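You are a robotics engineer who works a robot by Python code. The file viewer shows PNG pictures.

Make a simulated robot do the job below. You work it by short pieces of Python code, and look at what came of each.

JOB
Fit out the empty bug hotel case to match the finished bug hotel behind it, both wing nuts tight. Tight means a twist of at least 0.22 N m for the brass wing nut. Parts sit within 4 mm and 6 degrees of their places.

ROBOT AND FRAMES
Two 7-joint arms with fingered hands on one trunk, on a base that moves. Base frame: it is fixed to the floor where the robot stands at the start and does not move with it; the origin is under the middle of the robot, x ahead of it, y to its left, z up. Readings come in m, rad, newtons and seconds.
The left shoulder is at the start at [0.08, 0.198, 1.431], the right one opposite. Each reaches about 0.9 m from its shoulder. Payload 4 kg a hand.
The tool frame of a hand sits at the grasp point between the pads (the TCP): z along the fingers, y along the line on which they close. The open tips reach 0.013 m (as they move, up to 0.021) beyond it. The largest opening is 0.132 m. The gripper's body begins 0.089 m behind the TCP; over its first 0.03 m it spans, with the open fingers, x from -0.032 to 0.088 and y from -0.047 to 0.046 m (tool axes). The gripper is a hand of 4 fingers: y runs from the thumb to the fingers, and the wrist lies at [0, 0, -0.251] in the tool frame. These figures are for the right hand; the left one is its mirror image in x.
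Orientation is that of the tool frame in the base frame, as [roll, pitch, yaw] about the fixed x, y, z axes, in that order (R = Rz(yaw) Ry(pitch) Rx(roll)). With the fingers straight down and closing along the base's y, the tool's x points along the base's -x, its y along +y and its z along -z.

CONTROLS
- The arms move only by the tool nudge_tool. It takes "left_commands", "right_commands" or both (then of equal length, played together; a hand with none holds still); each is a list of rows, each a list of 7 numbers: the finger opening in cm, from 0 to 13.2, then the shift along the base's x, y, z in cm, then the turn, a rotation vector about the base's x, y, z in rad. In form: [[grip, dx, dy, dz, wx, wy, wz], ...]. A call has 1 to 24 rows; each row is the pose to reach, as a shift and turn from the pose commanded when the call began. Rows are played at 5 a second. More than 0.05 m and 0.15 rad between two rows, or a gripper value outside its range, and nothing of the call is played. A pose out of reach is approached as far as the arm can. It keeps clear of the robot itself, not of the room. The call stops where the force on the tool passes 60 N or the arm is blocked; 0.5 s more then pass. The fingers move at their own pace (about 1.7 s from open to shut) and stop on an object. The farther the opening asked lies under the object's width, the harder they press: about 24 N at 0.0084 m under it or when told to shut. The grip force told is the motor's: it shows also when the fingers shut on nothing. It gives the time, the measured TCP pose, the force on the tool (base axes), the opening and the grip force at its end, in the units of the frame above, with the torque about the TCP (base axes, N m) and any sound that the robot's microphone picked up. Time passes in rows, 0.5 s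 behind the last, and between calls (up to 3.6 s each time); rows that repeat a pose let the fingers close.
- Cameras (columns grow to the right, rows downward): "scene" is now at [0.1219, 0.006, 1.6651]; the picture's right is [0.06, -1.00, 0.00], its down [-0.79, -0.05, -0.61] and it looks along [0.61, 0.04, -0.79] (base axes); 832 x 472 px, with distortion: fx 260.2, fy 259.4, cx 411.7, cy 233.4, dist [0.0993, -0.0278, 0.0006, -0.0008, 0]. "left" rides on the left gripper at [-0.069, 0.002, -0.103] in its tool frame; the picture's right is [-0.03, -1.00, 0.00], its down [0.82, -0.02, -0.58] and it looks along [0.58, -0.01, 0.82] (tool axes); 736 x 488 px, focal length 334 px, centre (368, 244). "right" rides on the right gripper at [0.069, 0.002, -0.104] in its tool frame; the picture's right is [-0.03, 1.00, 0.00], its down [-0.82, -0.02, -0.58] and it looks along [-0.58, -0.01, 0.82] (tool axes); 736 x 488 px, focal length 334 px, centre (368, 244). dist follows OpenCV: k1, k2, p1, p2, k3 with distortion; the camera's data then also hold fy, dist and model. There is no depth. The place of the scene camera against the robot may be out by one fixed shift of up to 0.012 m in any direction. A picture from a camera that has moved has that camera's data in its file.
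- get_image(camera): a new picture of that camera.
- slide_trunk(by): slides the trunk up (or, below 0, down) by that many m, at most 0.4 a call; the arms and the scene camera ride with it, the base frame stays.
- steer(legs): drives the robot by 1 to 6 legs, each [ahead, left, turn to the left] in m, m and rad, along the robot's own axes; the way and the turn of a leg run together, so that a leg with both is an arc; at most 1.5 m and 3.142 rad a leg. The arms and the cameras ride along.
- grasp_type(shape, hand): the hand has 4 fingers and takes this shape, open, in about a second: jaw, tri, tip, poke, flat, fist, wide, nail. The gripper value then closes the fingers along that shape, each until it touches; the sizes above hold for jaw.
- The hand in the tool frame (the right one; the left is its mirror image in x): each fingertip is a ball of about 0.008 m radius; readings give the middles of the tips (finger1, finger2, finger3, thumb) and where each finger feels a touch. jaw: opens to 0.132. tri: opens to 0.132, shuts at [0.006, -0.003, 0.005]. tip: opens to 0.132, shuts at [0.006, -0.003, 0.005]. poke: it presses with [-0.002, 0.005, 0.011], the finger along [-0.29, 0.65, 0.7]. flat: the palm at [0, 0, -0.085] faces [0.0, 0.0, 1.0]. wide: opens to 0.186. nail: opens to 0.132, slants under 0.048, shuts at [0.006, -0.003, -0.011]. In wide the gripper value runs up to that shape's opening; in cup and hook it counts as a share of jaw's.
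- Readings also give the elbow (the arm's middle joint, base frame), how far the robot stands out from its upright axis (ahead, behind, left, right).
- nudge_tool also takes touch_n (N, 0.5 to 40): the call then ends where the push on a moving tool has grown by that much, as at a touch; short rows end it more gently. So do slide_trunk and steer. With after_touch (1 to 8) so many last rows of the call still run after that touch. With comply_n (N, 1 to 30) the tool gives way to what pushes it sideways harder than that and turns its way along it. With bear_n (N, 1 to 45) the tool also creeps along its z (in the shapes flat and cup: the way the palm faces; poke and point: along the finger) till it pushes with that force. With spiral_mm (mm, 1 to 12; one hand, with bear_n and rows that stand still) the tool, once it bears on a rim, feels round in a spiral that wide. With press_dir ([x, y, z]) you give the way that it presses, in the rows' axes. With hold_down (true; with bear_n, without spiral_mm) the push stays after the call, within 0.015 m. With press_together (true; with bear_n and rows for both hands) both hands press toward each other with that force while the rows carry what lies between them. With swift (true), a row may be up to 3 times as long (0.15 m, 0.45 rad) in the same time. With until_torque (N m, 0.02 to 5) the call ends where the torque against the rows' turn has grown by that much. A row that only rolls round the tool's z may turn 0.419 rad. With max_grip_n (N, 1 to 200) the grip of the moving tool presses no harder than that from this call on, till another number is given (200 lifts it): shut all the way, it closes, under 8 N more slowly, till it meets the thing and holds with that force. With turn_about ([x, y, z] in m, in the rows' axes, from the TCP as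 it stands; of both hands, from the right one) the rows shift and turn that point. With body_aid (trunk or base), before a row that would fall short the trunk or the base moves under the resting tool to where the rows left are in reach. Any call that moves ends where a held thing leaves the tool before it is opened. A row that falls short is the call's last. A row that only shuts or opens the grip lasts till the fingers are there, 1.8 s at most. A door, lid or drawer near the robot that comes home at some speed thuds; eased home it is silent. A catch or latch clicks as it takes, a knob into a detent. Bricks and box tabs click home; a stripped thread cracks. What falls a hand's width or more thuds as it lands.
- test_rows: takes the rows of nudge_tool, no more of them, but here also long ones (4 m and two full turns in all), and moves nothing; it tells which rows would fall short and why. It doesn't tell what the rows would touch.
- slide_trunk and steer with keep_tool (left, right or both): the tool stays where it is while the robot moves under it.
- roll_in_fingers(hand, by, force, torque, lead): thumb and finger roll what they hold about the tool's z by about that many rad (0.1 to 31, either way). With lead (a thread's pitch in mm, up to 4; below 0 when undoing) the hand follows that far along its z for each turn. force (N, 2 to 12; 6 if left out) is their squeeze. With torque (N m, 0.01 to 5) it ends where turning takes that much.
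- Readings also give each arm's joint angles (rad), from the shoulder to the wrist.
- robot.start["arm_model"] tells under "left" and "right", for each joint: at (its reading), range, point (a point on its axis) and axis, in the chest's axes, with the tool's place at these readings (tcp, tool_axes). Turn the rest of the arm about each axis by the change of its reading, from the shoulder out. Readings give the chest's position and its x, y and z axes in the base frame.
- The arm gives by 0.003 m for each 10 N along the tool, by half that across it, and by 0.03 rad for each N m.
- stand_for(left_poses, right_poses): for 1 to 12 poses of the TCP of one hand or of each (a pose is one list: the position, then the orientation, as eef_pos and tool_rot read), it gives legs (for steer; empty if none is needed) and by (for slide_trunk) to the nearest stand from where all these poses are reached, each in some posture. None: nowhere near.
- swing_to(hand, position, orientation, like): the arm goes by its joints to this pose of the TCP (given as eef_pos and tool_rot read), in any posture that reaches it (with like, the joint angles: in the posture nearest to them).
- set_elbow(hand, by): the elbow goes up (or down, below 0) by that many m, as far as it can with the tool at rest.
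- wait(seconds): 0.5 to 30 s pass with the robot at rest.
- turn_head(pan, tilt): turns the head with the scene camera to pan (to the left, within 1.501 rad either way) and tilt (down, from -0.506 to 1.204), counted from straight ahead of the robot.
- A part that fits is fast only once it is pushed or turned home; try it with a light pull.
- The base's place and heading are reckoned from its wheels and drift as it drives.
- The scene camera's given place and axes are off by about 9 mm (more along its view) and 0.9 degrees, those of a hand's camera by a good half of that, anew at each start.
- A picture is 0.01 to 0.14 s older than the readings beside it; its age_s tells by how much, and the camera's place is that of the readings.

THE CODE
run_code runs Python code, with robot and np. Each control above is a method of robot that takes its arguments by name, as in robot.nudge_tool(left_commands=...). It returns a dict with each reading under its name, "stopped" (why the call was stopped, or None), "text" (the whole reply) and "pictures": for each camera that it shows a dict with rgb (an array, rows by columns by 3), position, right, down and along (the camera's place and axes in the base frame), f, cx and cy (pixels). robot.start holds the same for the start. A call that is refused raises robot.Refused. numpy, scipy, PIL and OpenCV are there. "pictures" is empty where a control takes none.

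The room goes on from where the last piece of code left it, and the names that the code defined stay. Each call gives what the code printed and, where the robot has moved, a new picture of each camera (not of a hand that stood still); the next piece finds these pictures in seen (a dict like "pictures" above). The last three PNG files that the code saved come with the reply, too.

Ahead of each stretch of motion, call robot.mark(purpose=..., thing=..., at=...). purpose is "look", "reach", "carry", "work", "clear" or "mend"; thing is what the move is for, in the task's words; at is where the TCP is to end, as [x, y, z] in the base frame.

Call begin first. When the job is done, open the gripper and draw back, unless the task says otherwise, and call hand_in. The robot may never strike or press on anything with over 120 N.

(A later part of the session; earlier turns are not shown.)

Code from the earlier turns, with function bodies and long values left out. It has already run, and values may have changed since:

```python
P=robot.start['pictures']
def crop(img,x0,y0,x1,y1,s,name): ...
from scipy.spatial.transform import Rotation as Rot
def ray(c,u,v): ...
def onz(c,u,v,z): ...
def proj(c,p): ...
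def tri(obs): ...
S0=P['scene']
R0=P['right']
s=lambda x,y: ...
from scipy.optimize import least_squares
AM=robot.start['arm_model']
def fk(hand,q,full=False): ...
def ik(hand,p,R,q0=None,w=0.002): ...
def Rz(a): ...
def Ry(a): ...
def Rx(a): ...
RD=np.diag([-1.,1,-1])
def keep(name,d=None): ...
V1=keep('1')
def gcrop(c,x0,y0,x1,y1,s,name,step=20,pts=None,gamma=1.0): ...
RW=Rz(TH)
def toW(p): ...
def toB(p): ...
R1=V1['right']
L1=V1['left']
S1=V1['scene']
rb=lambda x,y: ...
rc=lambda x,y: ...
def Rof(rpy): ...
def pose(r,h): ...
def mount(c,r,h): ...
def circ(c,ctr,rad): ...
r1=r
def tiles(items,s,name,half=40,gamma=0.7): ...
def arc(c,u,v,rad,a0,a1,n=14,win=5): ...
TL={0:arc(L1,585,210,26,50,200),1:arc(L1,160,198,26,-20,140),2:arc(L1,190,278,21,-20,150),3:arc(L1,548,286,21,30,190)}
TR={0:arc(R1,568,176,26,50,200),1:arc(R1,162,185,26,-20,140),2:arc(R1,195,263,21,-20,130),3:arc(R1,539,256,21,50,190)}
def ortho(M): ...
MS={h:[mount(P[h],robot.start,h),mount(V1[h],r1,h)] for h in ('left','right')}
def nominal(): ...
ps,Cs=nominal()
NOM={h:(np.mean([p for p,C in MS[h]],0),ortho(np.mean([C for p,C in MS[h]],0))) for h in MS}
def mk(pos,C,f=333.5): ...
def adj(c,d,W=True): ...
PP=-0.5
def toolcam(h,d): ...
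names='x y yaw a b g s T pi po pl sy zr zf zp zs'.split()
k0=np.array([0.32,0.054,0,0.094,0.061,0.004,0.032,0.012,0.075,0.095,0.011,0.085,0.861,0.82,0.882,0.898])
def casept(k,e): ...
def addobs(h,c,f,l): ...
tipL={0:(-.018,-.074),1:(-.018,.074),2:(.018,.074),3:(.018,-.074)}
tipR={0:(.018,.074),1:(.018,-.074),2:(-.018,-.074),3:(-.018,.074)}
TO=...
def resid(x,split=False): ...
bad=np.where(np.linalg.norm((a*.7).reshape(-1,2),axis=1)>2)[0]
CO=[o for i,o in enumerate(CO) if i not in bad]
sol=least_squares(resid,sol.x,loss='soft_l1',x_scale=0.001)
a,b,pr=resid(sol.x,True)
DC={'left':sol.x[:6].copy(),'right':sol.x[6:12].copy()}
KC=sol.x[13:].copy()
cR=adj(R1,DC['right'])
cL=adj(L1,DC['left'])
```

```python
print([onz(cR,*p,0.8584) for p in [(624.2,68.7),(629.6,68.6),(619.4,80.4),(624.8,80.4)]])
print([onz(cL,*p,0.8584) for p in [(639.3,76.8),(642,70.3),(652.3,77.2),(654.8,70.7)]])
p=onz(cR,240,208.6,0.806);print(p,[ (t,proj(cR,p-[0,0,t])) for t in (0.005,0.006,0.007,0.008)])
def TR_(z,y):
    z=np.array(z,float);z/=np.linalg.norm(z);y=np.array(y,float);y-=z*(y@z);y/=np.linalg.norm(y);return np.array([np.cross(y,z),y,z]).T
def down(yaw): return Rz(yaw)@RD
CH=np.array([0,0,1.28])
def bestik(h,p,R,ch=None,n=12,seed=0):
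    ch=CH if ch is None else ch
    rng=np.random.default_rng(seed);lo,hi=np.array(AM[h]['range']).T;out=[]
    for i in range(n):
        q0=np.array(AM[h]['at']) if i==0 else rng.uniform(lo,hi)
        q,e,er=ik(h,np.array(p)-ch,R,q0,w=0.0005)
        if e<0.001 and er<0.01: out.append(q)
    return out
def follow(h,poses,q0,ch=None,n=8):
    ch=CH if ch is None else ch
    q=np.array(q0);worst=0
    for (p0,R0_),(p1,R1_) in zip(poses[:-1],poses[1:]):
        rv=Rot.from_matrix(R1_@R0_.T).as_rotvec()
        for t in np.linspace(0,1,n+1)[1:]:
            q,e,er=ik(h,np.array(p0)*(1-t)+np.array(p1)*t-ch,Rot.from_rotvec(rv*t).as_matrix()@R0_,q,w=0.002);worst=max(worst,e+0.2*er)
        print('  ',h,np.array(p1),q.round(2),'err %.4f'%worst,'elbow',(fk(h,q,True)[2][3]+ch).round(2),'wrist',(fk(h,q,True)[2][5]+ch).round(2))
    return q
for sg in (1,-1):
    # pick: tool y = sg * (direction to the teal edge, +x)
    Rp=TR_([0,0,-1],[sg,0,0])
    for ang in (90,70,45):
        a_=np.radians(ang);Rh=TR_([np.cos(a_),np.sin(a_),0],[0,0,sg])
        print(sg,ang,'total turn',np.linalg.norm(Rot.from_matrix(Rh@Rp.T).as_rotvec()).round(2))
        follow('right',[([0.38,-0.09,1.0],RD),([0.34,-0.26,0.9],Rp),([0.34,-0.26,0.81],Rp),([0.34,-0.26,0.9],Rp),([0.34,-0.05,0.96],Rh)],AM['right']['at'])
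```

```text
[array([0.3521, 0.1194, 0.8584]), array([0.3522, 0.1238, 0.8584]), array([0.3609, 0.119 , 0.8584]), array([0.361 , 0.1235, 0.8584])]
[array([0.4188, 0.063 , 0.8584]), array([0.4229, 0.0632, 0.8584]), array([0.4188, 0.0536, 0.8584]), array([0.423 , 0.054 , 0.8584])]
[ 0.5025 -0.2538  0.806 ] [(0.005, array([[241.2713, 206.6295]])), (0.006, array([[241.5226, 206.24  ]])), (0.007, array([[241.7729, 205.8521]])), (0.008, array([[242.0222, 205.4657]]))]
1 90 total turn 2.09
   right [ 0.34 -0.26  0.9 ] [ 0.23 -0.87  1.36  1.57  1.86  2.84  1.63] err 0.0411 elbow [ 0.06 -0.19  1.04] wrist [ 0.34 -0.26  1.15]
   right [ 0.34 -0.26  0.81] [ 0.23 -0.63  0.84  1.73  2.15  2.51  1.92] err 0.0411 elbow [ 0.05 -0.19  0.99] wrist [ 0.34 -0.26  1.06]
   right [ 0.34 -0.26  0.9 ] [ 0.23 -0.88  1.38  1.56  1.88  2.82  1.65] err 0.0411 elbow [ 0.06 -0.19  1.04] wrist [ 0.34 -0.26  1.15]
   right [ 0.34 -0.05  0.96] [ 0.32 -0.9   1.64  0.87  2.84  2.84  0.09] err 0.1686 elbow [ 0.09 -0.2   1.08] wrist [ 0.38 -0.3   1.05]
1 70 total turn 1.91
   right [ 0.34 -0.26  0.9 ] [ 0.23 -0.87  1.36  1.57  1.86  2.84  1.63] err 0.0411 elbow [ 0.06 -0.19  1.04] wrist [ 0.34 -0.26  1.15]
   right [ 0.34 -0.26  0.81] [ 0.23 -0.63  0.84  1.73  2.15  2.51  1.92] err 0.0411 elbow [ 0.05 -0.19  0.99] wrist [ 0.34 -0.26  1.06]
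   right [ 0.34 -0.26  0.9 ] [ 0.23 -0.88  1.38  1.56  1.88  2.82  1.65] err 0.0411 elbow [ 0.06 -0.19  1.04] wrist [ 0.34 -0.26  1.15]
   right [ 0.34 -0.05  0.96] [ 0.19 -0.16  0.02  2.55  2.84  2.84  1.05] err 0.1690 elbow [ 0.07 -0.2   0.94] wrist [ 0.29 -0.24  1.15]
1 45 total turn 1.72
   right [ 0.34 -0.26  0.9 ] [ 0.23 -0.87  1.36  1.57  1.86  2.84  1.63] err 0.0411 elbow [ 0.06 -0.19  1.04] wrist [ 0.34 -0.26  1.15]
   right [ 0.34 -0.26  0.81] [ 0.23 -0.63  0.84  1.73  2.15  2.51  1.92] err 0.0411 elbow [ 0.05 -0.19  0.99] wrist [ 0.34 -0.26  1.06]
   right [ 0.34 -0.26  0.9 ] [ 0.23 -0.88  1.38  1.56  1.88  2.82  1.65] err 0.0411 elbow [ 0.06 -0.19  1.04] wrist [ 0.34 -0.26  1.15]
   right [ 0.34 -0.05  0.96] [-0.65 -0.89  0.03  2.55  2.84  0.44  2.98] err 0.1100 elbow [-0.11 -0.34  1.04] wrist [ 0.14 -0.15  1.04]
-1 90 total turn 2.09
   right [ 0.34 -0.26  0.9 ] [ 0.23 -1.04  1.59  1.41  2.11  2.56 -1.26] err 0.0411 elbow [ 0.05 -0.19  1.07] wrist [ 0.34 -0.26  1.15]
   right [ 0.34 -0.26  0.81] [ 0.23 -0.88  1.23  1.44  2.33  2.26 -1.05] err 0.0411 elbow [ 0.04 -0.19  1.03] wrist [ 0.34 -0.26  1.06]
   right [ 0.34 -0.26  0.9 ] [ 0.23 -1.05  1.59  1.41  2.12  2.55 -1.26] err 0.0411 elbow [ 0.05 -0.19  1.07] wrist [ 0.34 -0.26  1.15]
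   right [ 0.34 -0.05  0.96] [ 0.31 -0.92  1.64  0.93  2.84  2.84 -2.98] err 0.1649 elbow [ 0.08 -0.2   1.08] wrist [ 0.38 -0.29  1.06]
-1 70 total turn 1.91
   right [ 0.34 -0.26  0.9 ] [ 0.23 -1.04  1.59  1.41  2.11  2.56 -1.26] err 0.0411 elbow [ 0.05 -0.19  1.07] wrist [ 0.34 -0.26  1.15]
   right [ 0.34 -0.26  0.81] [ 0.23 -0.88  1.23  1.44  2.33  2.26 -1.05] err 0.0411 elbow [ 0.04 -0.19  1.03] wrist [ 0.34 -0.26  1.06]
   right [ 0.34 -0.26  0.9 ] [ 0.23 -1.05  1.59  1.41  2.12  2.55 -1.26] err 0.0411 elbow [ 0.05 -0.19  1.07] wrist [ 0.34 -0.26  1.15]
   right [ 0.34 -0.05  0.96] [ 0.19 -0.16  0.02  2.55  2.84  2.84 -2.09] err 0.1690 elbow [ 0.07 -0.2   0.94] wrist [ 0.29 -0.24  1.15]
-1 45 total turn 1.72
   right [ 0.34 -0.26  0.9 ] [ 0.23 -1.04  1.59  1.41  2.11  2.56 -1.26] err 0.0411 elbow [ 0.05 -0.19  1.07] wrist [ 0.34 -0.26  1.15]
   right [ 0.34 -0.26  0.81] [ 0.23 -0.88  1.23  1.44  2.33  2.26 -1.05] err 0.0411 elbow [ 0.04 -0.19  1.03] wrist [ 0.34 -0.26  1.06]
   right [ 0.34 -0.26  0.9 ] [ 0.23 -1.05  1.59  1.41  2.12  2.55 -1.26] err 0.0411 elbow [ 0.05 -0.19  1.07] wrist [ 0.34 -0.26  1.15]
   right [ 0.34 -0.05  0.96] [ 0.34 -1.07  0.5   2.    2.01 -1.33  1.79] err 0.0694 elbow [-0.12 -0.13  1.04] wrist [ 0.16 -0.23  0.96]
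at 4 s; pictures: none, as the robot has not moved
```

```python
def margin(h,q):
    lo,hi=np.array(AM[h]['range']).T;return np.minimum(q-lo,hi-q)
def ikm(h,p,R,q0):
    lo,hi=np.array(AM[h]['range']).T;q0=np.clip(q0,lo+.01,hi-.01)
    def f(q):
        P_,RR=fk(h,q);m=np.minimum(q-lo,hi-q)
        return np.r_[P_-p,0.2*Rot.from_matrix(RR@R.T).as_rotvec(),0.01*np.maximum(0.35-m,0)]
    r_=least_squares(f,q0,bounds=(lo,hi),max_nfev=40);e=f(r_.x)
    return r_.x,np.linalg.norm(e[:6]),margin(h,r_.x).min()
import time,itertools
qR=np.array([0.2,-0.6,1.0,1.5,2.3,2.4,0]);qL=np.array([-0.2,-0.6,1.0,1.5,2.3,2.4,0])
t0=time.time();res=[]
for H in (1.30,1.38):
 for (px,py,pz) in [(0.40,0.0,0.96),(0.45,0.0,0.96),(0.5,0,0.96),(0.45,-0.1,0.96)]:
  for az in (90,60,30):
   for al in (45,60):
    a_=np.radians(az);l_=np.radians(al);u=np.array([np.cos(a_),np.sin(a_),0])
    zA=u*np.sin(l_)+[0,0,-np.cos(l_)];zB=-u*np.cos(l_)+[0,0,-np.sin(l_)]
    p=np.array([px,py,pz-H])
    A=ikm('right',p,TR_(zA,-zB),np.r_[qR[:6],1.0]);B=ikm('left',p,TR_(zB,zA),np.r_[qL[:6],0.])
    res.append((H,px,py,az,al,round(A[1],4),round(A[2],2),round(B[1],4),round(B[2],2),A[0].round(2).tolist(),B[0].round(2).tolist()))
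for x in res: print(*x)
print(time.time()-t0)
```

```text
1.3 0.4 0.0 90 45 0.0022 0.0 0.0021 0.0 [-0.07, 0.16, -0.13, 2.25, 2.86, 2.72, 0.98] [-0.06, 0.16, -0.13, 2.25, 2.86, 2.72, -2.16]
1.3 0.4 0.0 90 60 0.0435 0.0 0.0001 0.23 [0.0, 0.22, -0.19, 2.21, 2.86, 2.86, 0.82] [-0.22, -0.46, 1.11, 1.51, 2.64, 2.6, -2.14]
1.3 0.4 0.0 60 45 0.0124 0.0 0.0003 0.11 [-0.23, -0.03, -0.15, 2.53, 2.86, 2.21, 1.8] [-0.11, -0.36, 1.48, 0.69, 2.76, 2.75, -2.89]
1.3 0.4 0.0 60 60 0.0601 0.0 0.0003 0.09 [-0.32, -0.12, -0.08, 2.57, 2.86, 2.04, 1.97] [-0.23, -0.45, 1.57, 0.79, 2.55, 2.7, -2.8]
1.3 0.4 0.0 30 45 0.0001 0.27 0.0174 0.0 [-0.58, -0.61, 0.54, 2.24, 2.6, 1.67, 2.68] [-0.22, -0.02, 1.58, 0.03, 2.45, 2.86, 2.78]
1.3 0.4 0.0 30 60 0.0003 0.07 0.0044 0.0 [-0.59, -0.74, 0.4, 2.3, 2.78, 1.06, 2.93] [-0.3, -0.14, 1.66, 0.21, 2.28, 2.86, 2.81]
1.3 0.45 0.0 90 45 0.0053 0.0 0.0053 0.0 [-0.06, 0.32, -0.16, 2.09, 2.86, 2.7, 0.97] [-0.06, 0.32, -0.16, 2.09, 2.86, 2.7, -2.18]
1.3 0.45 0.0 90 60 0.0463 0.0 0.0001 0.22 [0.01, 0.37, -0.2, 2.02, 2.86, 2.86, 0.78] [-0.19, -0.24, 1.01, 1.38, 2.64, 2.6, -2.17]
1.3 0.45 0.0 60 45 0.0142 0.0 0.0002 0.06 [-0.2, 0.12, -0.17, 2.4, 2.86, 2.23, 1.76] [-0.09, -0.09, 1.36, 0.49, 2.8, 2.67, -2.87]
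1.3 0.45 0.0 60 60 0.0622 0.0 0.0002 0.2 [-0.25, 0.08, -0.19, 2.49, 2.86, 2.11, 1.9] [-0.2, -0.18, 1.46, 0.59, 2.59, 2.64, -2.79]
1.3 0.45 0.0 30 45 0.0001 0.23 0.0175 0.0 [-0.47, -0.33, 0.34, 2.24, 2.64, 1.77, 2.55] [-0.2, 0.29, 1.25, 0.03, 2.44, 2.86, 2.75]
1.3 0.45 0.0 30 60 0.002 0.0 0.0003 0.01 [-0.47, -0.42, 0.12, 2.36, 2.86, 1.19, 2.76] [-0.27, 0.14, 1.43, 0.14, 2.27, 2.85, 2.79]
1.3 0.5 0 90 45 0.0106 0.0 0.0105 0.0 [-0.06, 0.47, -0.18, 1.91, 2.86, 2.66, 0.95] [-0.06, 0.47, -0.18, 1.91, 2.86, 2.66, -2.19]
1.3 0.5 0 90 60 0.052 0.0 0.0001 0.22 [0.01, 0.52, -0.2, 1.8, 2.86, 2.85, 0.72] [-0.17, 0.02, 0.8, 1.31, 2.64, 2.6, -2.2]
1.3 0.5 0 60 45 0.0176 0.0 0.0002 0.04 [-0.18, 0.26, -0.19, 2.25, 2.86, 2.23, 1.74] [-0.08, 0.2, 1.11, 0.42, 2.83, 2.63, -2.87]
1.3 0.5 0 60 60 0.0657 0.0 0.0001 0.21 [-0.22, 0.22, -0.2, 2.34, 2.86, 2.12, 1.86] [-0.18, 0.09, 1.3, 0.42, 2.65, 2.55, -2.77]
1.3 0.5 0 30 45 0.0002 0.19 0.0057 0.0 [-0.39, -0.06, 0.1, 2.23, 2.67, 1.81, 2.47] [-0.19, 0.74, 0.73, 0.03, 2.4, 2.86, 2.68]
1.3 0.5 0 30 60 0.0075 0.0 0.0002 0.06 [-0.41, -0.13, -0.12, 2.37, 2.86, 1.28, 2.69] [-0.25, 0.43, 1.1, 0.16, 2.3, 2.81, 2.79]
1.3 0.45 -0.1 90 45 0.0002 0.03 0.0212 0.0 [0.21, -0.3, 1.03, 1.29, 2.84, 2.74, 0.58] [-0.35, 0.42, -0.19, 2.05, 2.86, 2.48, -1.83]
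1.3 0.45 -0.1 90 60 0.0279 0.0 0.0001 0.25 [0.28, -0.23, 0.99, 1.17, 2.86, 2.86, 0.41] [-0.43, 0.17, 0.39, 1.69, 2.61, 2.58, -1.91]
1.3 0.45 -0.1 60 45 0.0133 0.0 0.0002 0.03 [0.17, 0.13, -0.17, 2.38, 2.86, 2.54, 1.33] [-0.3, 0.3, 0.46, 1.25, 2.83, 2.74, -2.58]
1.3 0.45 -0.1 60 60 0.0614 0.0 0.0001 0.22 [0.25, 0.19, -0.2, 2.37, 2.86, 2.7, 1.18] [-0.41, 0.07, 1.03, 0.87, 2.64, 2.61, -2.52]
1.3 0.45 -0.1 30 45 0.0013 0.0 0.0002 0.0 [-0.05, -0.3, 0.17, 2.41, 2.86, 1.89, 2.18] [-0.38, 0.54, 0.83, 0.24, 2.53, 2.86, 2.94]
1.3 0.45 -0.1 30 60 0.0361 0.0 0.0003 0.0 [-0.21, -0.35, -0.07, 2.57, 2.86, 1.41, 2.52] [-0.45, 0.35, 1.01, 0.44, 2.34, 2.86, 3.0]
1.38 0.4 0.0 90 45 0.0257 0.0 0.0257 0.0 [-0.1, 0.15, -0.2, 2.12, 2.86, 2.56, 0.95] [-0.1, 0.15, -0.2, 2.12, 2.86, 2.56, -2.19]
1.38 0.4 0.0 90 60 0.0619 0.0 0.0002 0.19 [0.04, 0.21, -0.2, 1.97, 2.86, 2.83, 0.6] [-0.22, 0.1, -0.11, 2.14, 2.67, 2.55, -2.12]
1.38 0.4 0.0 60 45 0.0348 0.0 0.0002 0.04 [-0.33, -0.1, -0.19, 2.41, 2.86, 1.94, 1.92] [-0.11, -0.21, 0.97, 0.99, 2.83, 2.64, -2.84]
1.38 0.4 0.0 60 60 0.0778 0.0 0.0001 0.22 [-0.57, -0.32, -0.19, 2.46, 2.86, 1.3, 2.45] [-0.23, -0.32, 1.11, 1.06, 2.65, 2.57, -2.72]
1.38 0.4 0.0 30 45 0.0002 0.15 0.0002 0.08 [-0.58, -0.5, 0.18, 2.25, 2.71, 1.36, 2.81] [-0.22, 0.09, 1.2, 0.19, 2.49, 2.78, 2.78]
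1.38 0.4 0.0 30 60 0.0027 0.0 0.0002 0.07 [-0.58, -0.5, -0.1, 2.34, 2.86, 0.81, 3.0] [-0.3, -0.15, 1.31, 0.52, 2.41, 2.71, 2.93]
1.38 0.45 0.0 90 45 0.0283 0.0 0.0282 0.0 [-0.09, 0.29, -0.2, 1.96, 2.86, 2.54, 0.94] [-0.09, 0.29, -0.2, 1.96, 2.86, 2.54, -2.2]
1.38 0.45 0.0 90 60 0.0668 0.0 0.0002 0.16 [0.02, 0.36, -0.2, 1.81, 2.86, 2.78, 0.63] [-0.19, 0.24, -0.11, 1.97, 2.7, 2.51, -2.13]
1.38 0.45 0.0 60 45 0.0363 0.0 0.0002 0.04 [-0.28, 0.05, -0.2, 2.28, 2.86, 1.99, 1.86] [-0.09, 0.05, 0.76, 0.92, 2.83, 2.64, -2.86]
1.38 0.45 0.0 60 60 0.0824 0.0 0.0001 0.21 [-0.4, -0.06, -0.2, 2.37, 2.86, 1.68, 2.14] [-0.2, -0.08, 0.96, 0.95, 2.65, 2.56, -2.75]
1.38 0.45 0.0 30 45 0.0003 0.09 0.0002 0.1 [-0.47, -0.27, 0.02, 2.23, 2.78, 1.43, 2.68] [-0.2, 0.41, 0.84, 0.21, 2.49, 2.76, 2.77]
1.38 0.45 0.0 30 60 0.0086 0.0 0.0001 0.1 [-0.52, -0.35, -0.12, 2.26, 2.86, 0.88, 2.94] [-0.27, 0.13, 1.07, 0.46, 2.41, 2.69, 2.91]
1.38 0.5 0 90 45 0.0332 0.0 0.0331 0.0 [-0.09, 0.43, -0.2, 1.78, 2.86, 2.5, 0.94] [-0.09, 0.43, -0.2, 1.78, 2.86, 2.5, -2.21]
1.38 0.5 0 90 60 0.0736 0.0 0.0002 0.11 [-0.0, 0.5, -0.21, 1.64, 2.86, 2.71, 0.66] [-0.17, 0.37, -0.11, 1.78, 2.75, 2.43, -2.12]
1.38 0.5 0 60 45 0.039 0.0 0.0002 0.04 [-0.24, 0.19, -0.2, 2.13, 2.86, 2.0, 1.82] [-0.09, 0.39, 0.36, 0.97, 2.83, 2.63, -2.87]
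1.38 0.5 0 60 60 0.0859 0.0 0.0001 0.21 [-0.32, 0.1, -0.2, 2.23, 2.86, 1.79, 2.02] [-0.18, 0.2, 0.69, 0.92, 2.65, 2.55, -2.77]
1.38 0.5 0 30 45 0.0003 0.04 0.0001 0.18 [-0.39, -0.06, -0.11, 2.18, 2.82, 1.46, 2.59] [-0.19, 0.84, 0.24, 0.34, 2.54, 2.68, 2.8]
1.38 0.5 0 30 60 0.0163 0.0 0.0001 0.12 [-0.46, -0.18, -0.16, 2.18, 2.86, 0.94, 2.88] [-0.25, 0.45, 0.7, 0.5, 2.41, 2.67, 2.89]
1.38 0.45 -0.1 90 45 0.0023 0.0 0.0435 0.0 [0.21, 0.22, -0.14, 1.9, 2.86, 2.68, 0.59] [-0.39, 0.36, -0.2, 1.93, 2.86, 2.3, -1.81]
1.38 0.45 -0.1 90 60 0.029 0.0 0.0003 0.05 [0.29, 0.3, -0.19, 1.74, 2.86, 2.86, 0.35] [-0.43, 0.32, -0.11, 1.85, 2.81, 2.26, -1.78]
1.38 0.45 -0.1 60 45 0.0374 0.0 0.015 0.0 [0.11, 0.08, -0.2, 2.26, 2.86, 2.35, 1.35] [-0.32, 0.57, -0.19, 1.49, 2.86, 2.59, -2.57]
1.38 0.45 -0.1 60 60 0.085 0.0 0.0001 0.21 [0.22, 0.14, -0.21, 2.21, 2.86, 2.57, 1.12] [-0.41, 0.5, -0.1, 1.58, 2.65, 2.59, -2.52]
1.38 0.45 -0.1 30 45 0.0183 0.0 0.0002 0.02 [-0.15, -0.22, -0.16, 2.42, 2.86, 1.6, 2.34] [-0.38, 0.73, 0.1, 0.76, 2.58, 2.79, 2.99]
1.38 0.45 -0.1 30 60 0.0447 0.0 0.0003 0.0 [-0.32, -0.43, -0.16, 2.38, 2.86, 0.92, 2.82] [-0.45, 0.52, 0.27, 1.0, 2.34, 2.86, 3.0]
18.242896795272827
at 4 s; pictures: none, as the robot has not moved
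```

```python
qN=np.array([0.2,-0.7,1.2,1.5,1.0,-2.5,0])
for H in (1.28,1.34):
  print('H',H)
  ch=np.array([0,0,H])
  for nm,p,R in [('fwd',[0.4,-0.2,0.9],RD),('long+',[0.33,-0.26,0.815],TR_([0,0,-1],[1,0.16,0])),('long-',[0.33,-0.26,0.815],TR_([0,0,-1],[-1,-0.16,0])),('long+ hi',[0.33,-0.26,0.95],TR_([0,0,-1],[1,0.16,0])),
     ('B+',[0.527,-0.25,0.815],TR_([0,0,-1],[1,0,0])),('B-',[0.527,-0.25,0.815],TR_([0,0,-1],[-1,0,0])),('A+',[0.588,-0.05,0.815],TR_([0,0,-1],[1,0,0])),('A-',[0.588,-0.05,0.815],TR_([0,0,-1],[-1,0,0]))]+\
     [('ho%d,%d'%(az,sg),[0.40,0.02,0.97],TR_([np.cos(np.radians(az)),np.sin(np.radians(az)),0],[0,0,sg])) for az in (90,70,50) for sg in (1,-1)]:
    best=None
    for q7 in (-2,0,2):
        q,e,m=ikm('right',np.array(p)-ch,R,np.r_[qN[:4],1.0 if 'ho' not in nm else 2.0,-2.0,q7])
        if best is None or e<best[1]-1e-4: best=(q,e,m)
    q,e,m=best;print(nm,q.round(2),round(e,4),round(m,2),(fk('right',q,True)[2][[3,5]]+ch).round(2).tolist())
```

```text
H 1.28
fwd [ 0.01 -0.73  1.48  1.25  1.12 -2.67 -0.46] 0.0002 0.18 [[0.11, -0.2, 1.06], [0.4, -0.2, 1.15]]
long+ [ 0.24 -0.8   1.06  1.61  0.9  -2.39  0.5 ] 0.0 0.35 [[0.04, -0.19, 1.01], [0.33, -0.26, 1.07]]
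long- [ 0.24 -0.8   1.06  1.62  0.9  -2.39 -2.64] 0.0 0.35 [[0.04, -0.19, 1.01], [0.33, -0.26, 1.07]]
long+ hi [ 0.24 -1.1   1.66  1.52  1.3  -2.86  0.9 ] 0.0051 0.0 [[0.05, -0.19, 1.08], [0.32, -0.26, 1.2]]
B+ [ 0.12 -0.06  0.99  0.85  0.79 -2.22  0.67] 0.0 0.65 [[0.22, -0.21, 1.04], [0.53, -0.25, 1.07]]
B- [ 0.12 -0.03  0.9   0.93  0.82 -2.26 -2.44] 0.0 0.56 [[0.22, -0.21, 1.03], [0.53, -0.25, 1.07]]
A+ [-0.28  0.36  0.68  0.63  0.7  -2.06  0.98] 0.0 0.59 [[0.29, -0.14, 1.07], [0.59, -0.05, 1.07]]
A- [-0.28  0.39  0.59  0.73  0.72 -2.11 -2.14] 0.0 0.69 [[0.29, -0.14, 1.06], [0.59, -0.05, 1.07]]
ho90,1 [ 0.1  -0.56  1.02  1.12  2.27 -2.06 -0.87] 0.0 0.59 [[0.1, -0.2, 1.0], [0.4, -0.23, 0.97]]
ho90,-1 [ 0.1  -0.68  1.31  0.84  2.26 -2.06  2.17] 0.0 0.35 [[0.1, -0.2, 1.03], [0.4, -0.23, 0.97]]
ho70,1 [ 0.08 -0.8   0.89  1.5   2.02 -1.55 -1.09] 0.0 0.35 [[0.01, -0.19, 1.0], [0.31, -0.22, 0.97]]
ho70,-1 [ 0.08 -0.8   0.89  1.5   2.02 -1.55  2.05] 0.0 0.35 [[0.01, -0.19, 1.0], [0.31, -0.22, 0.97]]
ho50,1 [-0.16 -0.8   0.45  1.96  1.74 -0.83 -1.29] 0.0 0.35 [[-0.06, -0.22, 0.99], [0.24, -0.17, 0.97]]
ho50,-1 [-0.16 -0.8   0.45  1.96 -1.84  0.83 -1.72] 0.0 0.35 [[-0.06, -0.22, 0.99], [0.24, -0.17, 0.97]]
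H 1.34
fwd [ 0.01 -0.67  1.26  1.29  0.93 -2.42 -0.65] 0.0 0.39 [[0.1, -0.2, 1.09], [0.4, -0.2, 1.15]]
long+ [ 0.24 -0.8   1.03  1.46  0.7  -2.08  0.3 ] 0.0 0.35 [[0.03, -0.19, 1.07], [0.33, -0.26, 1.07]]
long- [ 0.24 -0.37  0.26  1.97  0.89 -2.37 -2.65] 0.0 0.35 [[0.04, -0.19, 1.01], [0.33, -0.26, 1.07]]
long+ hi [ 0.24 -0.95  1.39  1.57  1.13 -2.68  0.73] 0.0002 0.19 [[0.05, -0.19, 1.11], [0.33, -0.26, 1.2]]
B+ [ 0.12 -0.02  0.84  0.8   0.66 -1.99  0.54] 0.0 0.77 [[0.22, -0.21, 1.08], [0.53, -0.25, 1.07]]
B- [ 0.12  0.02  0.74  0.9   0.68 -2.04 -2.57] 0.0 0.43 [[0.22, -0.21, 1.08], [0.53, -0.25, 1.07]]
A+ [-0.28  0.43  0.5   0.58  0.58 -1.84  0.86] 0.0 0.54 [[0.3, -0.13, 1.12], [0.59, -0.05, 1.07]]
A- [-0.28  0.41  0.66  0.38  0.54 -1.75 -2.32] 0.0 0.35 [[0.3, -0.13, 1.14], [0.59, -0.05, 1.07]]
ho90,1 [ 0.1  -0.43  0.8   1.07  2.25 -2.06 -1.  ] 0.0 0.61 [[0.1, -0.2, 1.04], [0.4, -0.23, 0.97]]
ho90,-1 [ 0.1  -0.59  1.28  0.58  2.23 -2.06  1.96] 0.0 0.38 [[0.12, -0.2, 1.09], [0.4, -0.23, 0.97]]
ho70,1 [ 0.08 -0.77  0.9   1.26  2.07 -1.55 -1.29] 0.0 0.38 [[0.02, -0.19, 1.06], [0.31, -0.22, 0.97]]
ho70,-1 [ 0.08 -0.8   0.97  1.2   2.08 -1.55  1.83] 0.0 0.35 [[0.02, -0.19, 1.06], [0.31, -0.22, 0.97]]
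ho50,1 [-0.16 -0.8   0.51  1.71  1.97 -0.85 -1.58] 0.0 0.35 [[-0.05, -0.22, 1.05], [0.24, -0.17, 0.97]]
ho50,-1 [-0.16 -0.48 -0.1   2.07 -1.7   0.84 -1.91] 0.0 0.35 [[-0.06, -0.22, 1.03], [0.24, -0.17, 0.97]]
at 4 s; pictures: none, as the robot has not moved
```

```python
sa=lambda x,y:(300+x/5-.5,165+y/5-.5)
SO=[(casept(KC,e),sa(x,y)) for e,x,y in [('0,sy,zs',365,893),('0,-sy,zs',676,910),('a+T,b+T,zr',427,725),('a+T,-b-T,zr',657,735),('-a-T,b+T,zr',357,1141),('-a-T,-b-T,zr',650,1158)]]
SO+=[(np.array([0.4376,0.2016,0.8678]),sa(310,703)),(np.array([0.3909,-0.1242,0.866]),sa(837,812)),(np.array([0.5628,0.0114,0.806]),sa(612,584)),(np.array([0.6134,0.0125,0.806]),sa(616,521)),(np.array([0.3361,-0.1637,0.806]),sa(895,946))]
def fs(d): c=adj(S1,d);return np.r_[np.concatenate([(proj(c,p)[0]-uv)/0.5 for p,uv in SO]),d[:3]/.01,d[3:]/.012]
ss=least_squares(fs,np.zeros(6),x_scale=.01);DS=ss.x;print(DS*1000,(fs(DS)*.5).round(1))
cS=adj(S1,DS)
for n,(x,y,z) in dict(gabTL=(130,455,.86),gabTR=(325,457,.86),gabApex=(248,375,.86),gabBL=(156,500,.8),gabBR=(340,507,.8),nutL=(330,385,.808),y1=(422,505,.867),r1=(497,530,.867),y2=(256,805,.867),log=(1218,590,.867),wood=(826,1062,.867),woodFL=(768,1000,.867),woodFR=(872,1000,.867),woodNR=(889,1133,.867),woodNL=(774,1130,.867),hotelBL=(462,447,.8),hotelBR=(660,455,.8),apex=(544,592,.877),edge=(300,1238,.8),back=(900,360,.8)).items():
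    print(n,onz(cS,*sa(x,y),z))
print('y2',onz(cL,*rb(58,560),.867))
print('hotel apex',tri([(adj(S0,DS),*s(487,178)),(cS,*sa(553,152))]))
print('hotel nut',tri([(cR,400+255/7-.5,290+655/7-.5),(cS,*sa(685,375))]))
gcrop(S1,440,260,620,420,7,'a.png')
```

```text
[-8.4721 -4.5     6.4086 -8.7152 -8.899   4.776 ] [-0.  -0.3  0.2 -0.1 -2.2 -0.1 -0.1  0.4  0.6 -0.6  0.5 -0.2 -0.3  0.3 -0.   0.4  0.8  0.   0.2  0.3  0.2  0.2 -0.4 -0.2  0.3 -0.4 -0.4  0.2]
gabTL [0.6195 0.366  0.86  ]
gabTR [0.625  0.2261 0.86  ]
gabApex [0.695 0.297 0.86 ]
gabBL [0.6177 0.3621 0.8   ]
gabBR [0.6186 0.2227 0.8   ]
nutL [0.7257 0.2478 0.808 ]
y1 [0.5849 0.1496 0.867 ]
r1 [0.568  0.0953 0.867 ]
y2 [0.3754 0.221  0.867 ]
log [ 0.554  -0.3796  0.867 ]
wood [ 0.263  -0.1084  0.867 ]
woodFL [ 0.2897 -0.0793  0.867 ]
woodFR [ 0.2939 -0.1352  0.867 ]
woodNR [ 0.2343 -0.1379  0.867 ]
woodNL [ 0.2311 -0.0798  0.867 ]
hotelBL [0.6775 0.1365 0.8   ]
hotelBR [ 0.6789 -0.0186  0.8   ]
apex [0.518 0.059 0.877]
edge [0.1772 0.1656 0.8   ]
back [ 0.7828 -0.2123  0.8   ]
y2 [0.372  0.2201 0.867 ]
hotel apex (array([0.664 , 0.0599, 1.1368]), [0.9, 0.9])
hotel nut (array([ 0.6408, -0.0267,  0.9576]), [1.4, 1.4])
at 4 s; pictures: a.png
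```

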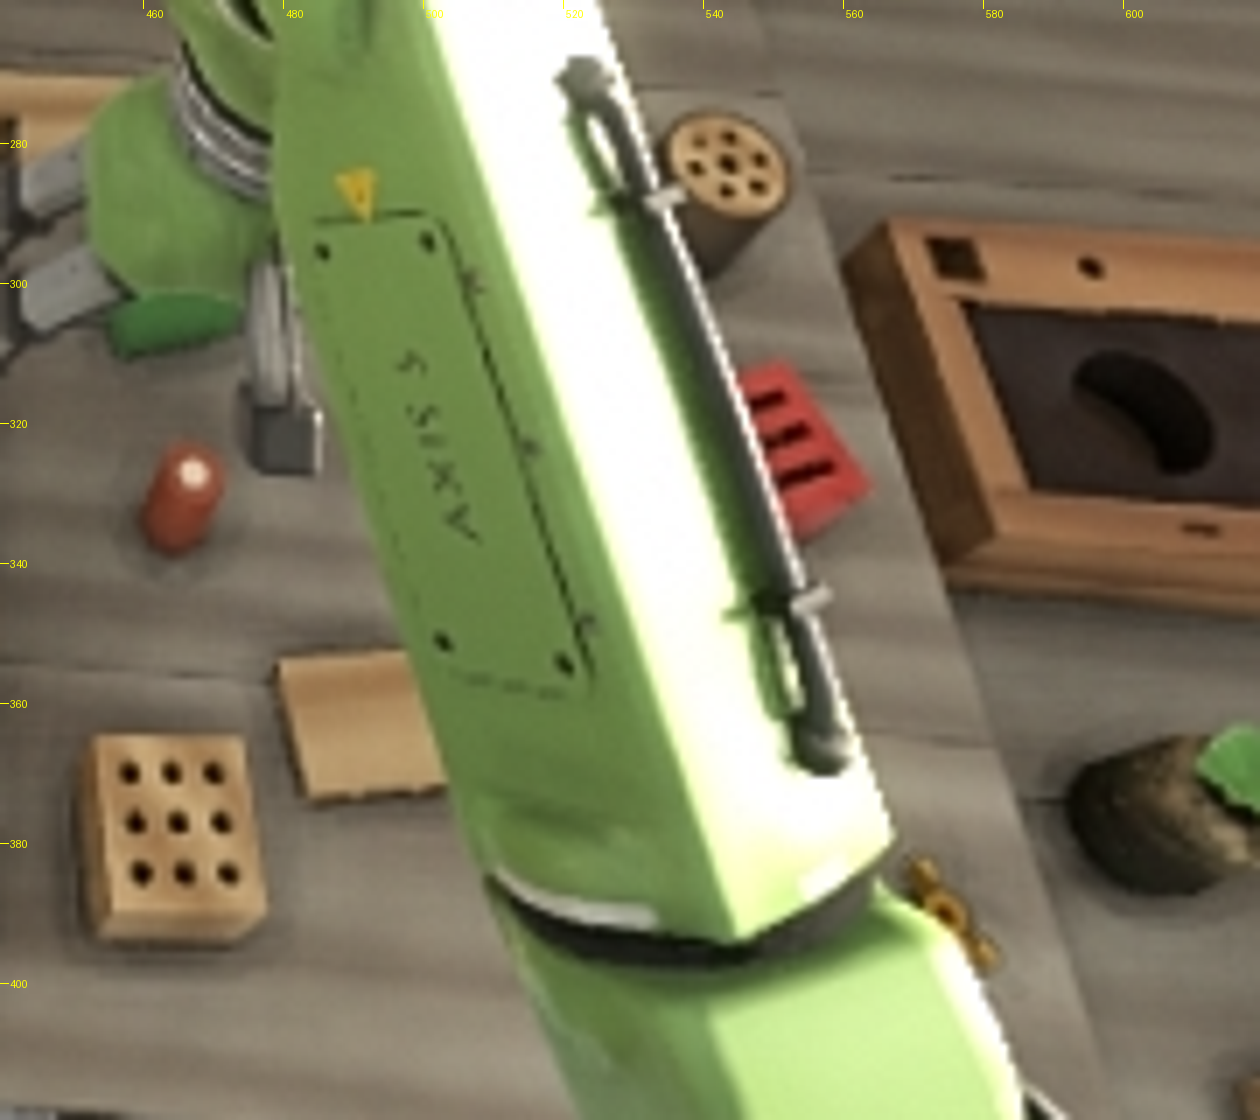

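```python
cR0=adj(R0,DC['right'])
ra=lambda x,y:(220+x/4-.5,240+y/4-.5)
for n,(x,y,z) in dict(r4=(563,455,.867),r3=(1014,598,.867),y4=(662,698,.867),y3=(940,861,.867),nutR=(262,428,.81),nutw1=(226,428,.815),nutw2=(284,460,.815),wood=(1006,388,.867),w1=(909,357,.867),w2=(1077,314,.867),w3=(1103,416,.867),w4=(945,457,.867),l1=(402,476,.806),l2=(457,537,.806),l3=(864,409,.806),l4=(815,334,.806),red1=(487,682,.867),red2=(393,732,.867),red3=(480,775,.867),red4=(570,732,.867)).items():
    print(n,onz(cR0,*ra(x,y),z))
print('r4 base',onz(cR0,*ra(566,289),.80))
print('r3 width',np.linalg.norm(onz(cR,*rc(894,380),.867)-onz(cR,*rc(983,385),.867)),'y2',np.linalg.norm(onz(cL,*(lambda x,y:(60+x/3-.5,y/3-.5))(1010,420),.867)-onz(cL,*(lambda x,y:(60+x/3-.5,y/3-.5))(1117,420),.867)))
def rows_for(h,cur,way,grip,step=0.045,astep=0.13):
    pass
r=robot.test_rows(right_commands=[[13.2,0,0,-10,0,0,0]]);print(r['text'])
```

```text
r4 [ 0.2513 -0.2612  0.867 ]
r3 [ 0.3893 -0.1209  0.867 ]
y4 [ 0.4197 -0.274   0.867 ]
y3 [ 0.6065 -0.1868  0.867 ]
nutR [ 0.2682 -0.401   0.81  ]
nutw1 [ 0.2581 -0.4113  0.815 ]
nutw2 [ 0.2845 -0.3977  0.815 ]
wood [ 0.2626 -0.1062  0.867 ]
w1 [ 0.2371 -0.1347  0.867 ]
w2 [ 0.233  -0.0792  0.867 ]
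w3 [ 0.2874 -0.0765  0.867 ]
w4 [ 0.2934 -0.1321  0.867 ]
l1 [ 0.3206 -0.3604  0.806 ]
l2 [ 0.3695 -0.3539  0.806 ]
l3 [ 0.3372 -0.1602  0.806 ]
l4 [ 0.2864 -0.1695  0.806 ]
red1 [ 0.3854 -0.3407  0.867 ]
red2 [ 0.4117 -0.3948  0.867 ]
red3 [ 0.459  -0.3719  0.867 ]
red4 [ 0.4349 -0.3205  0.867 ]
r4 base [ 0.2384 -0.2573  0.8   ]
r3 width 0.026111841408926754 y2 0.027347939792928846
every row is in reach
right fingertips at the last pose, as now bent (base frame): [[0.742, 0.149, 0.952], [0.777, 0.159, 0.952], [0.819, 0.018, 0.952], [0.784, 0.007, 0.952]]
at 4 s; pictures: scene
```

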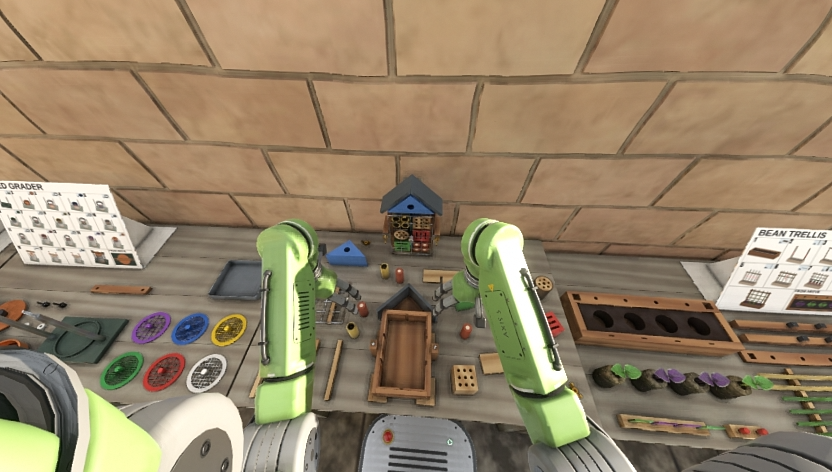

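```python
from scipy.spatial.transform import Slerp
last=r1
def poseW(r,h):
    p,R=pose(r,h);return toW(p),RW.T@R
def rpyB(R): return Rot.from_matrix(RW@R).as_euler('xyz').tolist()
def mark(purpose,thing,p): robot.mark(purpose=purpose,thing=thing,at=[round(float(v),4) for v in toB(p)])
def show(r,hs=('left','right')):
    print('t',r['clock'],'stopped:',r['stopped'],'chest',toW(r['chest position']))
    for h in hs:
        p,R=poseW(r,h)
        print(' ',h,p,'z',R[:,2].round(3),'y',R[:,1].round(3),'w',r[h+'_gripper_width'],'gf',r[h+'_gripper_force'],'F',(np.array(r[h+'_force'])@RW).round(1),'T',(np.array(r[h+'_wrist_torque'])@RW).round(2),'q',np.round(r[h+'_joint angles'],2))
    known=set(k+':' for k in r.keys())
    for l in r['text'].split('\n'):
        if l.split(':')[0] not in robot.start: print('  >',l)
a_=np.radians(9.1);R_long=TR_([0,0,-1],[np.cos(a_),np.sin(a_),0]);P_long=np.array([0.3265,-0.2645,0.806])
tgt=np.array([0.3265,-0.2645,1.02])
q,e,m=ikm('right',tgt-[0,0,1.43],R_long,[0.24,-0.8,1.06,1.61,0.9,-2.39,0.5]);print(q,e,m)
mark('reach','long divider',P_long+[0,0,0.007])
try:
    r=robot.swing_to(hand='right',position=toB(tgt).tolist(),orientation=rpyB(R_long),like=q.tolist());last=r;show(r)
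except robot.Refused as ex: print('refused',ex)
```

```text
[ 0.2626 -0.9169  1.2922  1.5968  1.0613 -2.5972  0.6402] 8.665120375059786e-05 0.23504906387929458
refused it found no way there; nothing moved
at 4 s; pictures: scene
```

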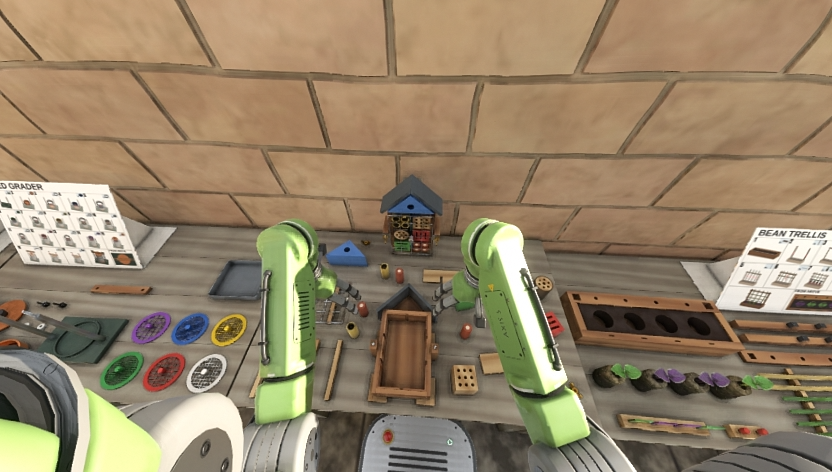

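```python
CMD={h:poseW(r1,h) for h in ('left','right')}
CMD['left']=(CMD['left'][0],RD.copy());CMD['right']=(CMD['right'][0],RD.copy())
GR={'left':13.2,'right':13.2}
def torows(h,seq,base=None):
    p0,R0_=CMD[h] if base is None else base
    return [[float(g),*(100*(RW@(np.array(p)-p0))).tolist(),*(RW@Rot.from_matrix(R@R0_.T).as_rotvec()).tolist()] for p,R,g in seq]
def test(**k):
    try: print(robot.test_rows(**{h+'_commands':torows(h,s_) for h,s_ in k.items()})['text'][:900])
    except robot.Refused as ex: print('refused',ex)
    print('--')
Rho=TR_([0,1,0],[0,0,1])
test(right=[([0.3265,-0.2645,0.95],R_long,7),([0.42,0.0,1.0],Rho,7)])
# path by joints: bend through the straight wrist
qa=np.array(r1['right_joint angles']);qb=q
ch=np.array([0,0,1.427])
for t in np.linspace(0,1,11):
    qq=qa*(1-t)+qb*t;p,R=fk('right',qq);print(round(t,1),p+ch,R[:,2].round(2))
seq=[]
for t in np.linspace(0,1,21)[1:]:
    qq=qa*(1-t)+qb*t;p,R=fk('right',qq);seq.append((p+ch,R,7))
test(right=seq)
test(right=seq+[([0.42,0.0,1.0],Rho,7)])
```

```text
right hand would fall short: row 2 (row 2: joint 5 at its end (1 is at the shoulder); short by 0.176 m and 1.309 rad; another posture of the arm reaches the last pose; with body_aid the robot looks for a place from which the rows are in reach)
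right fingertips at the last pose, as now bent (base frame): [[0.777, 0.185, 1.073], [0.812, 0.195, 1.073], [0.812, 0.195, 0.925], [0.777, 0.185, 0.925]]
--
0.0 [ 0.3737 -0.0935  1.0572] [-0.  0. -1.]
0.1 [ 0.4529 -0.2133  1.0868] [ 0.31 -0.4  -0.86]
0.2 [ 0.5178 -0.2947  1.1718] [ 0.57 -0.65 -0.51]
0.3 [ 0.5616 -0.3157  1.2775] [ 0.75 -0.66 -0.07]
0.4 [ 0.5853 -0.2758  1.3622] [ 0.86 -0.42  0.29]
0.5 [ 0.5925 -0.1976  1.3924] [ 0.91 -0.04  0.42]
0.6 [ 0.5838 -0.1177  1.355 ] [0.89 0.34 0.29]
0.7 [ 0.5555 -0.0728  1.2627] [ 0.81  0.59 -0.06]
0.8 [ 0.5019 -0.0857  1.1487] [ 0.62  0.6  -0.5 ]
0.9 [ 0.4225 -0.1566  1.055 ] [ 0.34  0.37 -0.86]
1.0 [ 0.3265 -0.2645  1.0169] [ 0. -0. -1.]
right hand would fall short: row 12, 15, 20 (row 12: joint 4, 6 at its end (1 is at the shoulder); short by 0.028 m and 3.648 rad; no clear posture reaches the last pose from here; it does with the base 0.0 m ahead and 0.1 to the left; it does with the tool turned by [0.244, -0.087, 0.0] rad about the base axes; with body_aid the robot looks for a place from which the rows are in reach)
right fingertips at the last pose, as now bent (base frame): [[0.84, -0.047, 1.011], [0.856, -0.079, 1.011], [0.722, -0.143, 1.011], [0.707, -0.11, 1.011]]
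--
right hand would fall short: row 12, 15, 20 (row 12: joint 4, 6 at its end (1 is at the shoulder); short by 0.028 m and 3.648 rad; another posture of the arm reaches the last pose; with body_aid the robot looks for a place from which the rows are in reach)
right fingertips at the last pose, as now bent (base frame): [[0.777, 0.185, 1.073], [0.812, 0.195, 1.073], [0.812, 0.195, 0.925], [0.777, 0.185, 0.925]]
--
at 4 s; pictures: scene
```

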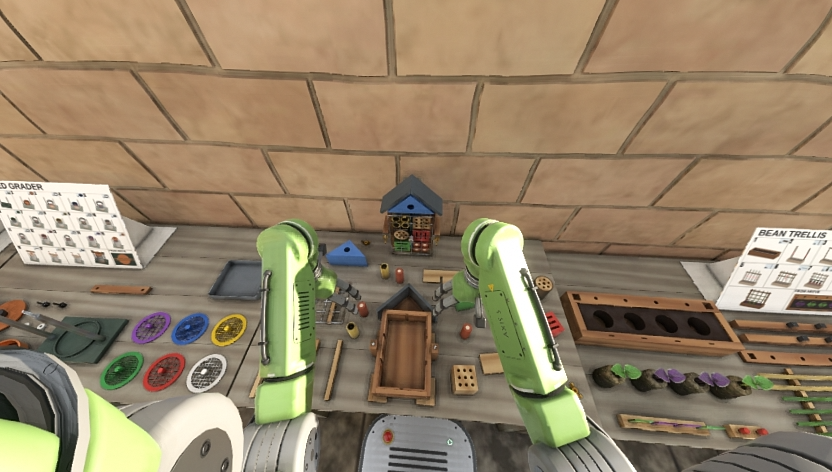

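```python
def dev(qa,qb):
    ps=np.array([fk('right',qa*(1-t)+qb*t)[0]+ch for t in np.linspace(0,1,21)])
    d=ps[-1]-ps[0];t=np.clip((ps-ps[0])@d/(d@d),0,1);return np.linalg.norm(ps-ps[0]-np.outer(t,d),axis=1).max(),ps
out=[]
for q1 in (0.1,0.25,0.4):
  for (q2,q3,q4) in ((-0.75,1.1,1.2),(-0.8,1.1,1.4),(-0.6,1.0,1.1)):
    for q5 in (1.2,1.6):
      for q6 in (-0.7,-1.0,-1.4):
        qb=np.array([q1,q2,q3,q4,q5,q6,0.3]);d,ps=dev(qa,qb);out.append((round(d,3),qb,ps[-1],fk('right',qb)[1][:,2].round(2),ps.max(0)))
for o in sorted(out,key=lambda o:(o[1][5],o[0])):
    if o[0]<0.185: print(*o)
```

```text
0.141 [ 0.4 -0.8  1.1  1.4  1.6 -0.7  0.3] [ 0.5745 -0.2545  1.1698] [0.98 0.19 0.02] [ 0.5925 -0.0935  1.2457]
0.155 [ 0.4  -0.75  1.1   1.2   1.6  -0.7   0.3 ] [ 0.5828 -0.258   1.0912] [ 0.98  0.2  -0.1 ] [ 0.607  -0.0935  1.1876]
0.159 [ 0.4 -0.6  1.   1.1  1.6 -0.7  0.3] [ 0.6038 -0.2668  1.0549] [ 0.97  0.2  -0.14] [ 0.6277 -0.0935  1.1629]
0.173 [ 0.25 -0.8   1.1   1.4   1.6  -0.7   0.3 ] [ 0.5774 -0.1798  1.1699] [0.94 0.34 0.02] [ 0.6042 -0.0935  1.2458]
0.184 [ 0.25 -0.75  1.1   1.2   1.6  -0.7   0.3 ] [ 0.5862 -0.182   1.0913] [ 0.93  0.34 -0.1 ] [ 0.6193 -0.0935  1.1876]
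0.184 [ 0.4 -0.8  1.1  1.4  1.2 -0.7  0.3] [ 0.5733 -0.2751  1.1171] [ 0.98  0.11 -0.19] [ 0.5943 -0.0935  1.2665]
at 4 s; pictures: none, as the robot has not moved
```

```python
qb=np.array([0.4,-0.8,1.1,1.4,1.55,-0.8,0.2]);p,R=fk('right',qb);p=p+ch;print(p,R,dev(qa,qb)[0])
follow('right',[(p,R),([0.36,-0.2645,0.98],R_long),([0.3265,-0.2645,0.93],R_long)],qb,ch=ch)
try:
    r=robot.swing_to(hand='right',position=toB(p).tolist(),orientation=rpyB(R),like=qb.tolist());last=r;show(r);CMD['right']=(p,R)
except robot.Refused as ex: print('refused',ex)
```

```text
[ 0.5702 -0.2369  1.1535] [[-0.0303  0.2656  0.9636]
 [ 0.2656 -0.9272  0.264 ]
 [ 0.9636  0.264  -0.0425]] 0.16280130103182958
   right [ 0.36   -0.2645  0.98  ] [ 0.23 -0.89  1.42  1.28  0.82 -2.28  0.43] err 0.0000 elbow [ 0.06 -0.19  1.19] wrist [ 0.36 -0.26  1.23]
   right [ 0.3265 -0.2645  0.93  ] [ 0.26 -0.94  1.25  1.38  0.71 -2.09  0.29] err 0.0000 elbow [ 0.03 -0.18  1.18] wrist [ 0.33 -0.26  1.18]
refused it found no way there; nothing moved
at 4 s; pictures: scene
```

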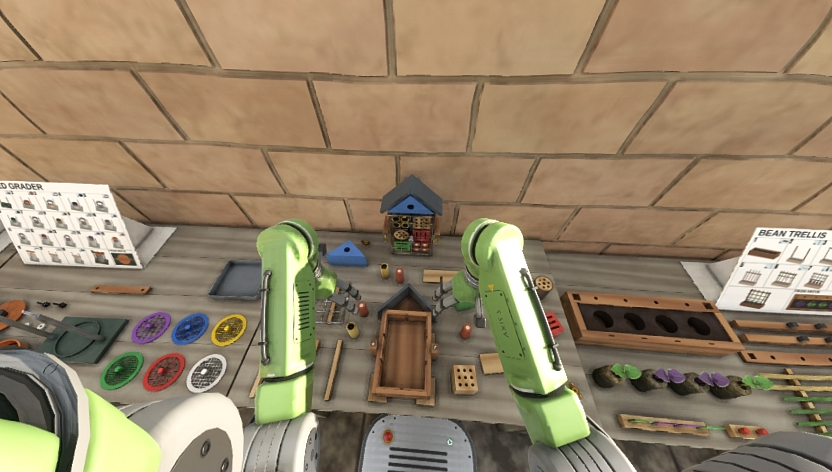

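```python
def torows(h,seq,base=None):
    p0,R0_=CMD[h] if base is None else base;out=[];prev=np.zeros(3)
    for p,R,g in seq:
        v=RW@Rot.from_matrix(R@R0_.T).as_rotvec();n=np.linalg.norm(v)
        if n>1e-6:
            v2=v-2*np.pi*v/n
            if np.linalg.norm(v2-prev)<np.linalg.norm(v-prev): v=v2
        prev=v;out.append([float(g),*(100*(RW@(np.array(p)-p0))).tolist(),*v.tolist()])
    return out
def jpath(qs,n):
    seq=[]
    for qa_,qb_ in zip(qs[:-1],qs[1:]):
        for t in np.linspace(0,1,n+1)[1:]:
            p,R=fk('right',qa_*(1-t)+qb_*t);seq.append((p+ch,R,7))
    return seq
qe=np.array([0.26,-0.85,1.2,1.45,0.85,-2.3,0.4])
for qm in ([0.1,-0.75,1.2,1.35,1.55,0,0.45],[0.1,-0.6,1.1,1.3,1.55,0,0.45],[0.0,-0.75,1.4,1.3,1.55,0,0.45]):
    seq=jpath([qa,np.array(qm),qe],10);print(np.array([s_[0] for s_ in seq])[[4,9,14,19]])
    test(right=seq)
    test(right=seq+[([0.42,0.0,1.0],Rho,7)])
```

```text
[[ 0.5404 -0.3399  1.1722]
 [ 0.6169 -0.2519  1.2606]
 [ 0.55   -0.1191  1.1075]
 [ 0.3354 -0.2637  0.9542]]
right hand would fall short: row 11 (row 11: the arm would meet the robot's body; short by 0.009 m and 0.052 rad; another posture of the arm reaches the last pose; with body_aid the robot looks for a place from which the rows are in reach)
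right fingertips at the last pose, as now bent (base frame): [[0.847, -0.042, 0.948], [0.864, -0.074, 0.947], [0.732, -0.141, 0.949], [0.715, -0.109, 0.95]]
--
right hand would fall short: row 11, 21 (row 11: the arm would meet the robot's body; short by 0.009 m and 0.052 rad; another posture of the arm reaches the last pose; with body_aid the robot looks for a place from which the rows are in reach)
right fingertips at the last pose, as now bent (base frame): [[0.777, 0.185, 1.073], [0.812, 0.195, 1.073], [0.812, 0.195, 0.925], [0.777, 0.185, 0.925]]
--
[[ 0.5528 -0.3385  1.1671]
 [ 0.6431 -0.2545  1.2504]
 [ 0.5624 -0.1214  1.1013]
 [ 0.3354 -0.2637  0.9542]]
every row is in reach
right fingertips at the last pose, as now bent (base frame): [[0.847, -0.042, 0.948], [0.864, -0.074, 0.947], [0.732, -0.141, 0.949], [0.715, -0.109, 0.95]]
--
right hand would fall short: row 21 (row 21: joint 3, 7 at its end (1 is at the shoulder); short by 0.156 m and 2.845 rad; another posture of the arm reaches the last pose; with body_aid the robot looks for a place from which the rows are in reach)
right fingertips at the last pose, as now bent (base frame): [[0.777, 0.185, 1.073], [0.812, 0.195, 1.073], [0.812, 0.195, 0.925], [0.777, 0.185, 0.925]]
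--
[[ 0.5578 -0.3148  1.2176]
 [ 0.6245 -0.1979  1.3655]
 [ 0.5622 -0.0979  1.1536]
 [ 0.3354 -0.2637  0.9542]]
right hand would fall short: row 15 (row 15: the arm would meet the robot's body; short by 0.058 m and 0.332 rad; another posture of the arm reaches the last pose; with body_aid the robot looks for a place from which the rows are in reach)
right fingertips at the last pose, as now bent (base frame): [[0.847, -0.042, 0.948], [0.864, -0.074, 0.947], [0.732, -0.141, 0.949], [0.715, -0.109, 0.95]]
--
right hand would fall short: row 15, 21 (row 15: the arm would meet the robot's body; short by 0.058 m and 0.332 rad; another posture of the arm reaches the last pose; with body_aid the robot looks for a place from which the rows are in reach)
right fingertips at the last pose, as now bent (base frame): [[0.777, 0.185, 1.073], [0.812, 0.195, 1.073], [0.812, 0.195, 0.925], [0.777, 0.185, 0.925]]
--
at 4 s; pictures: scene
```

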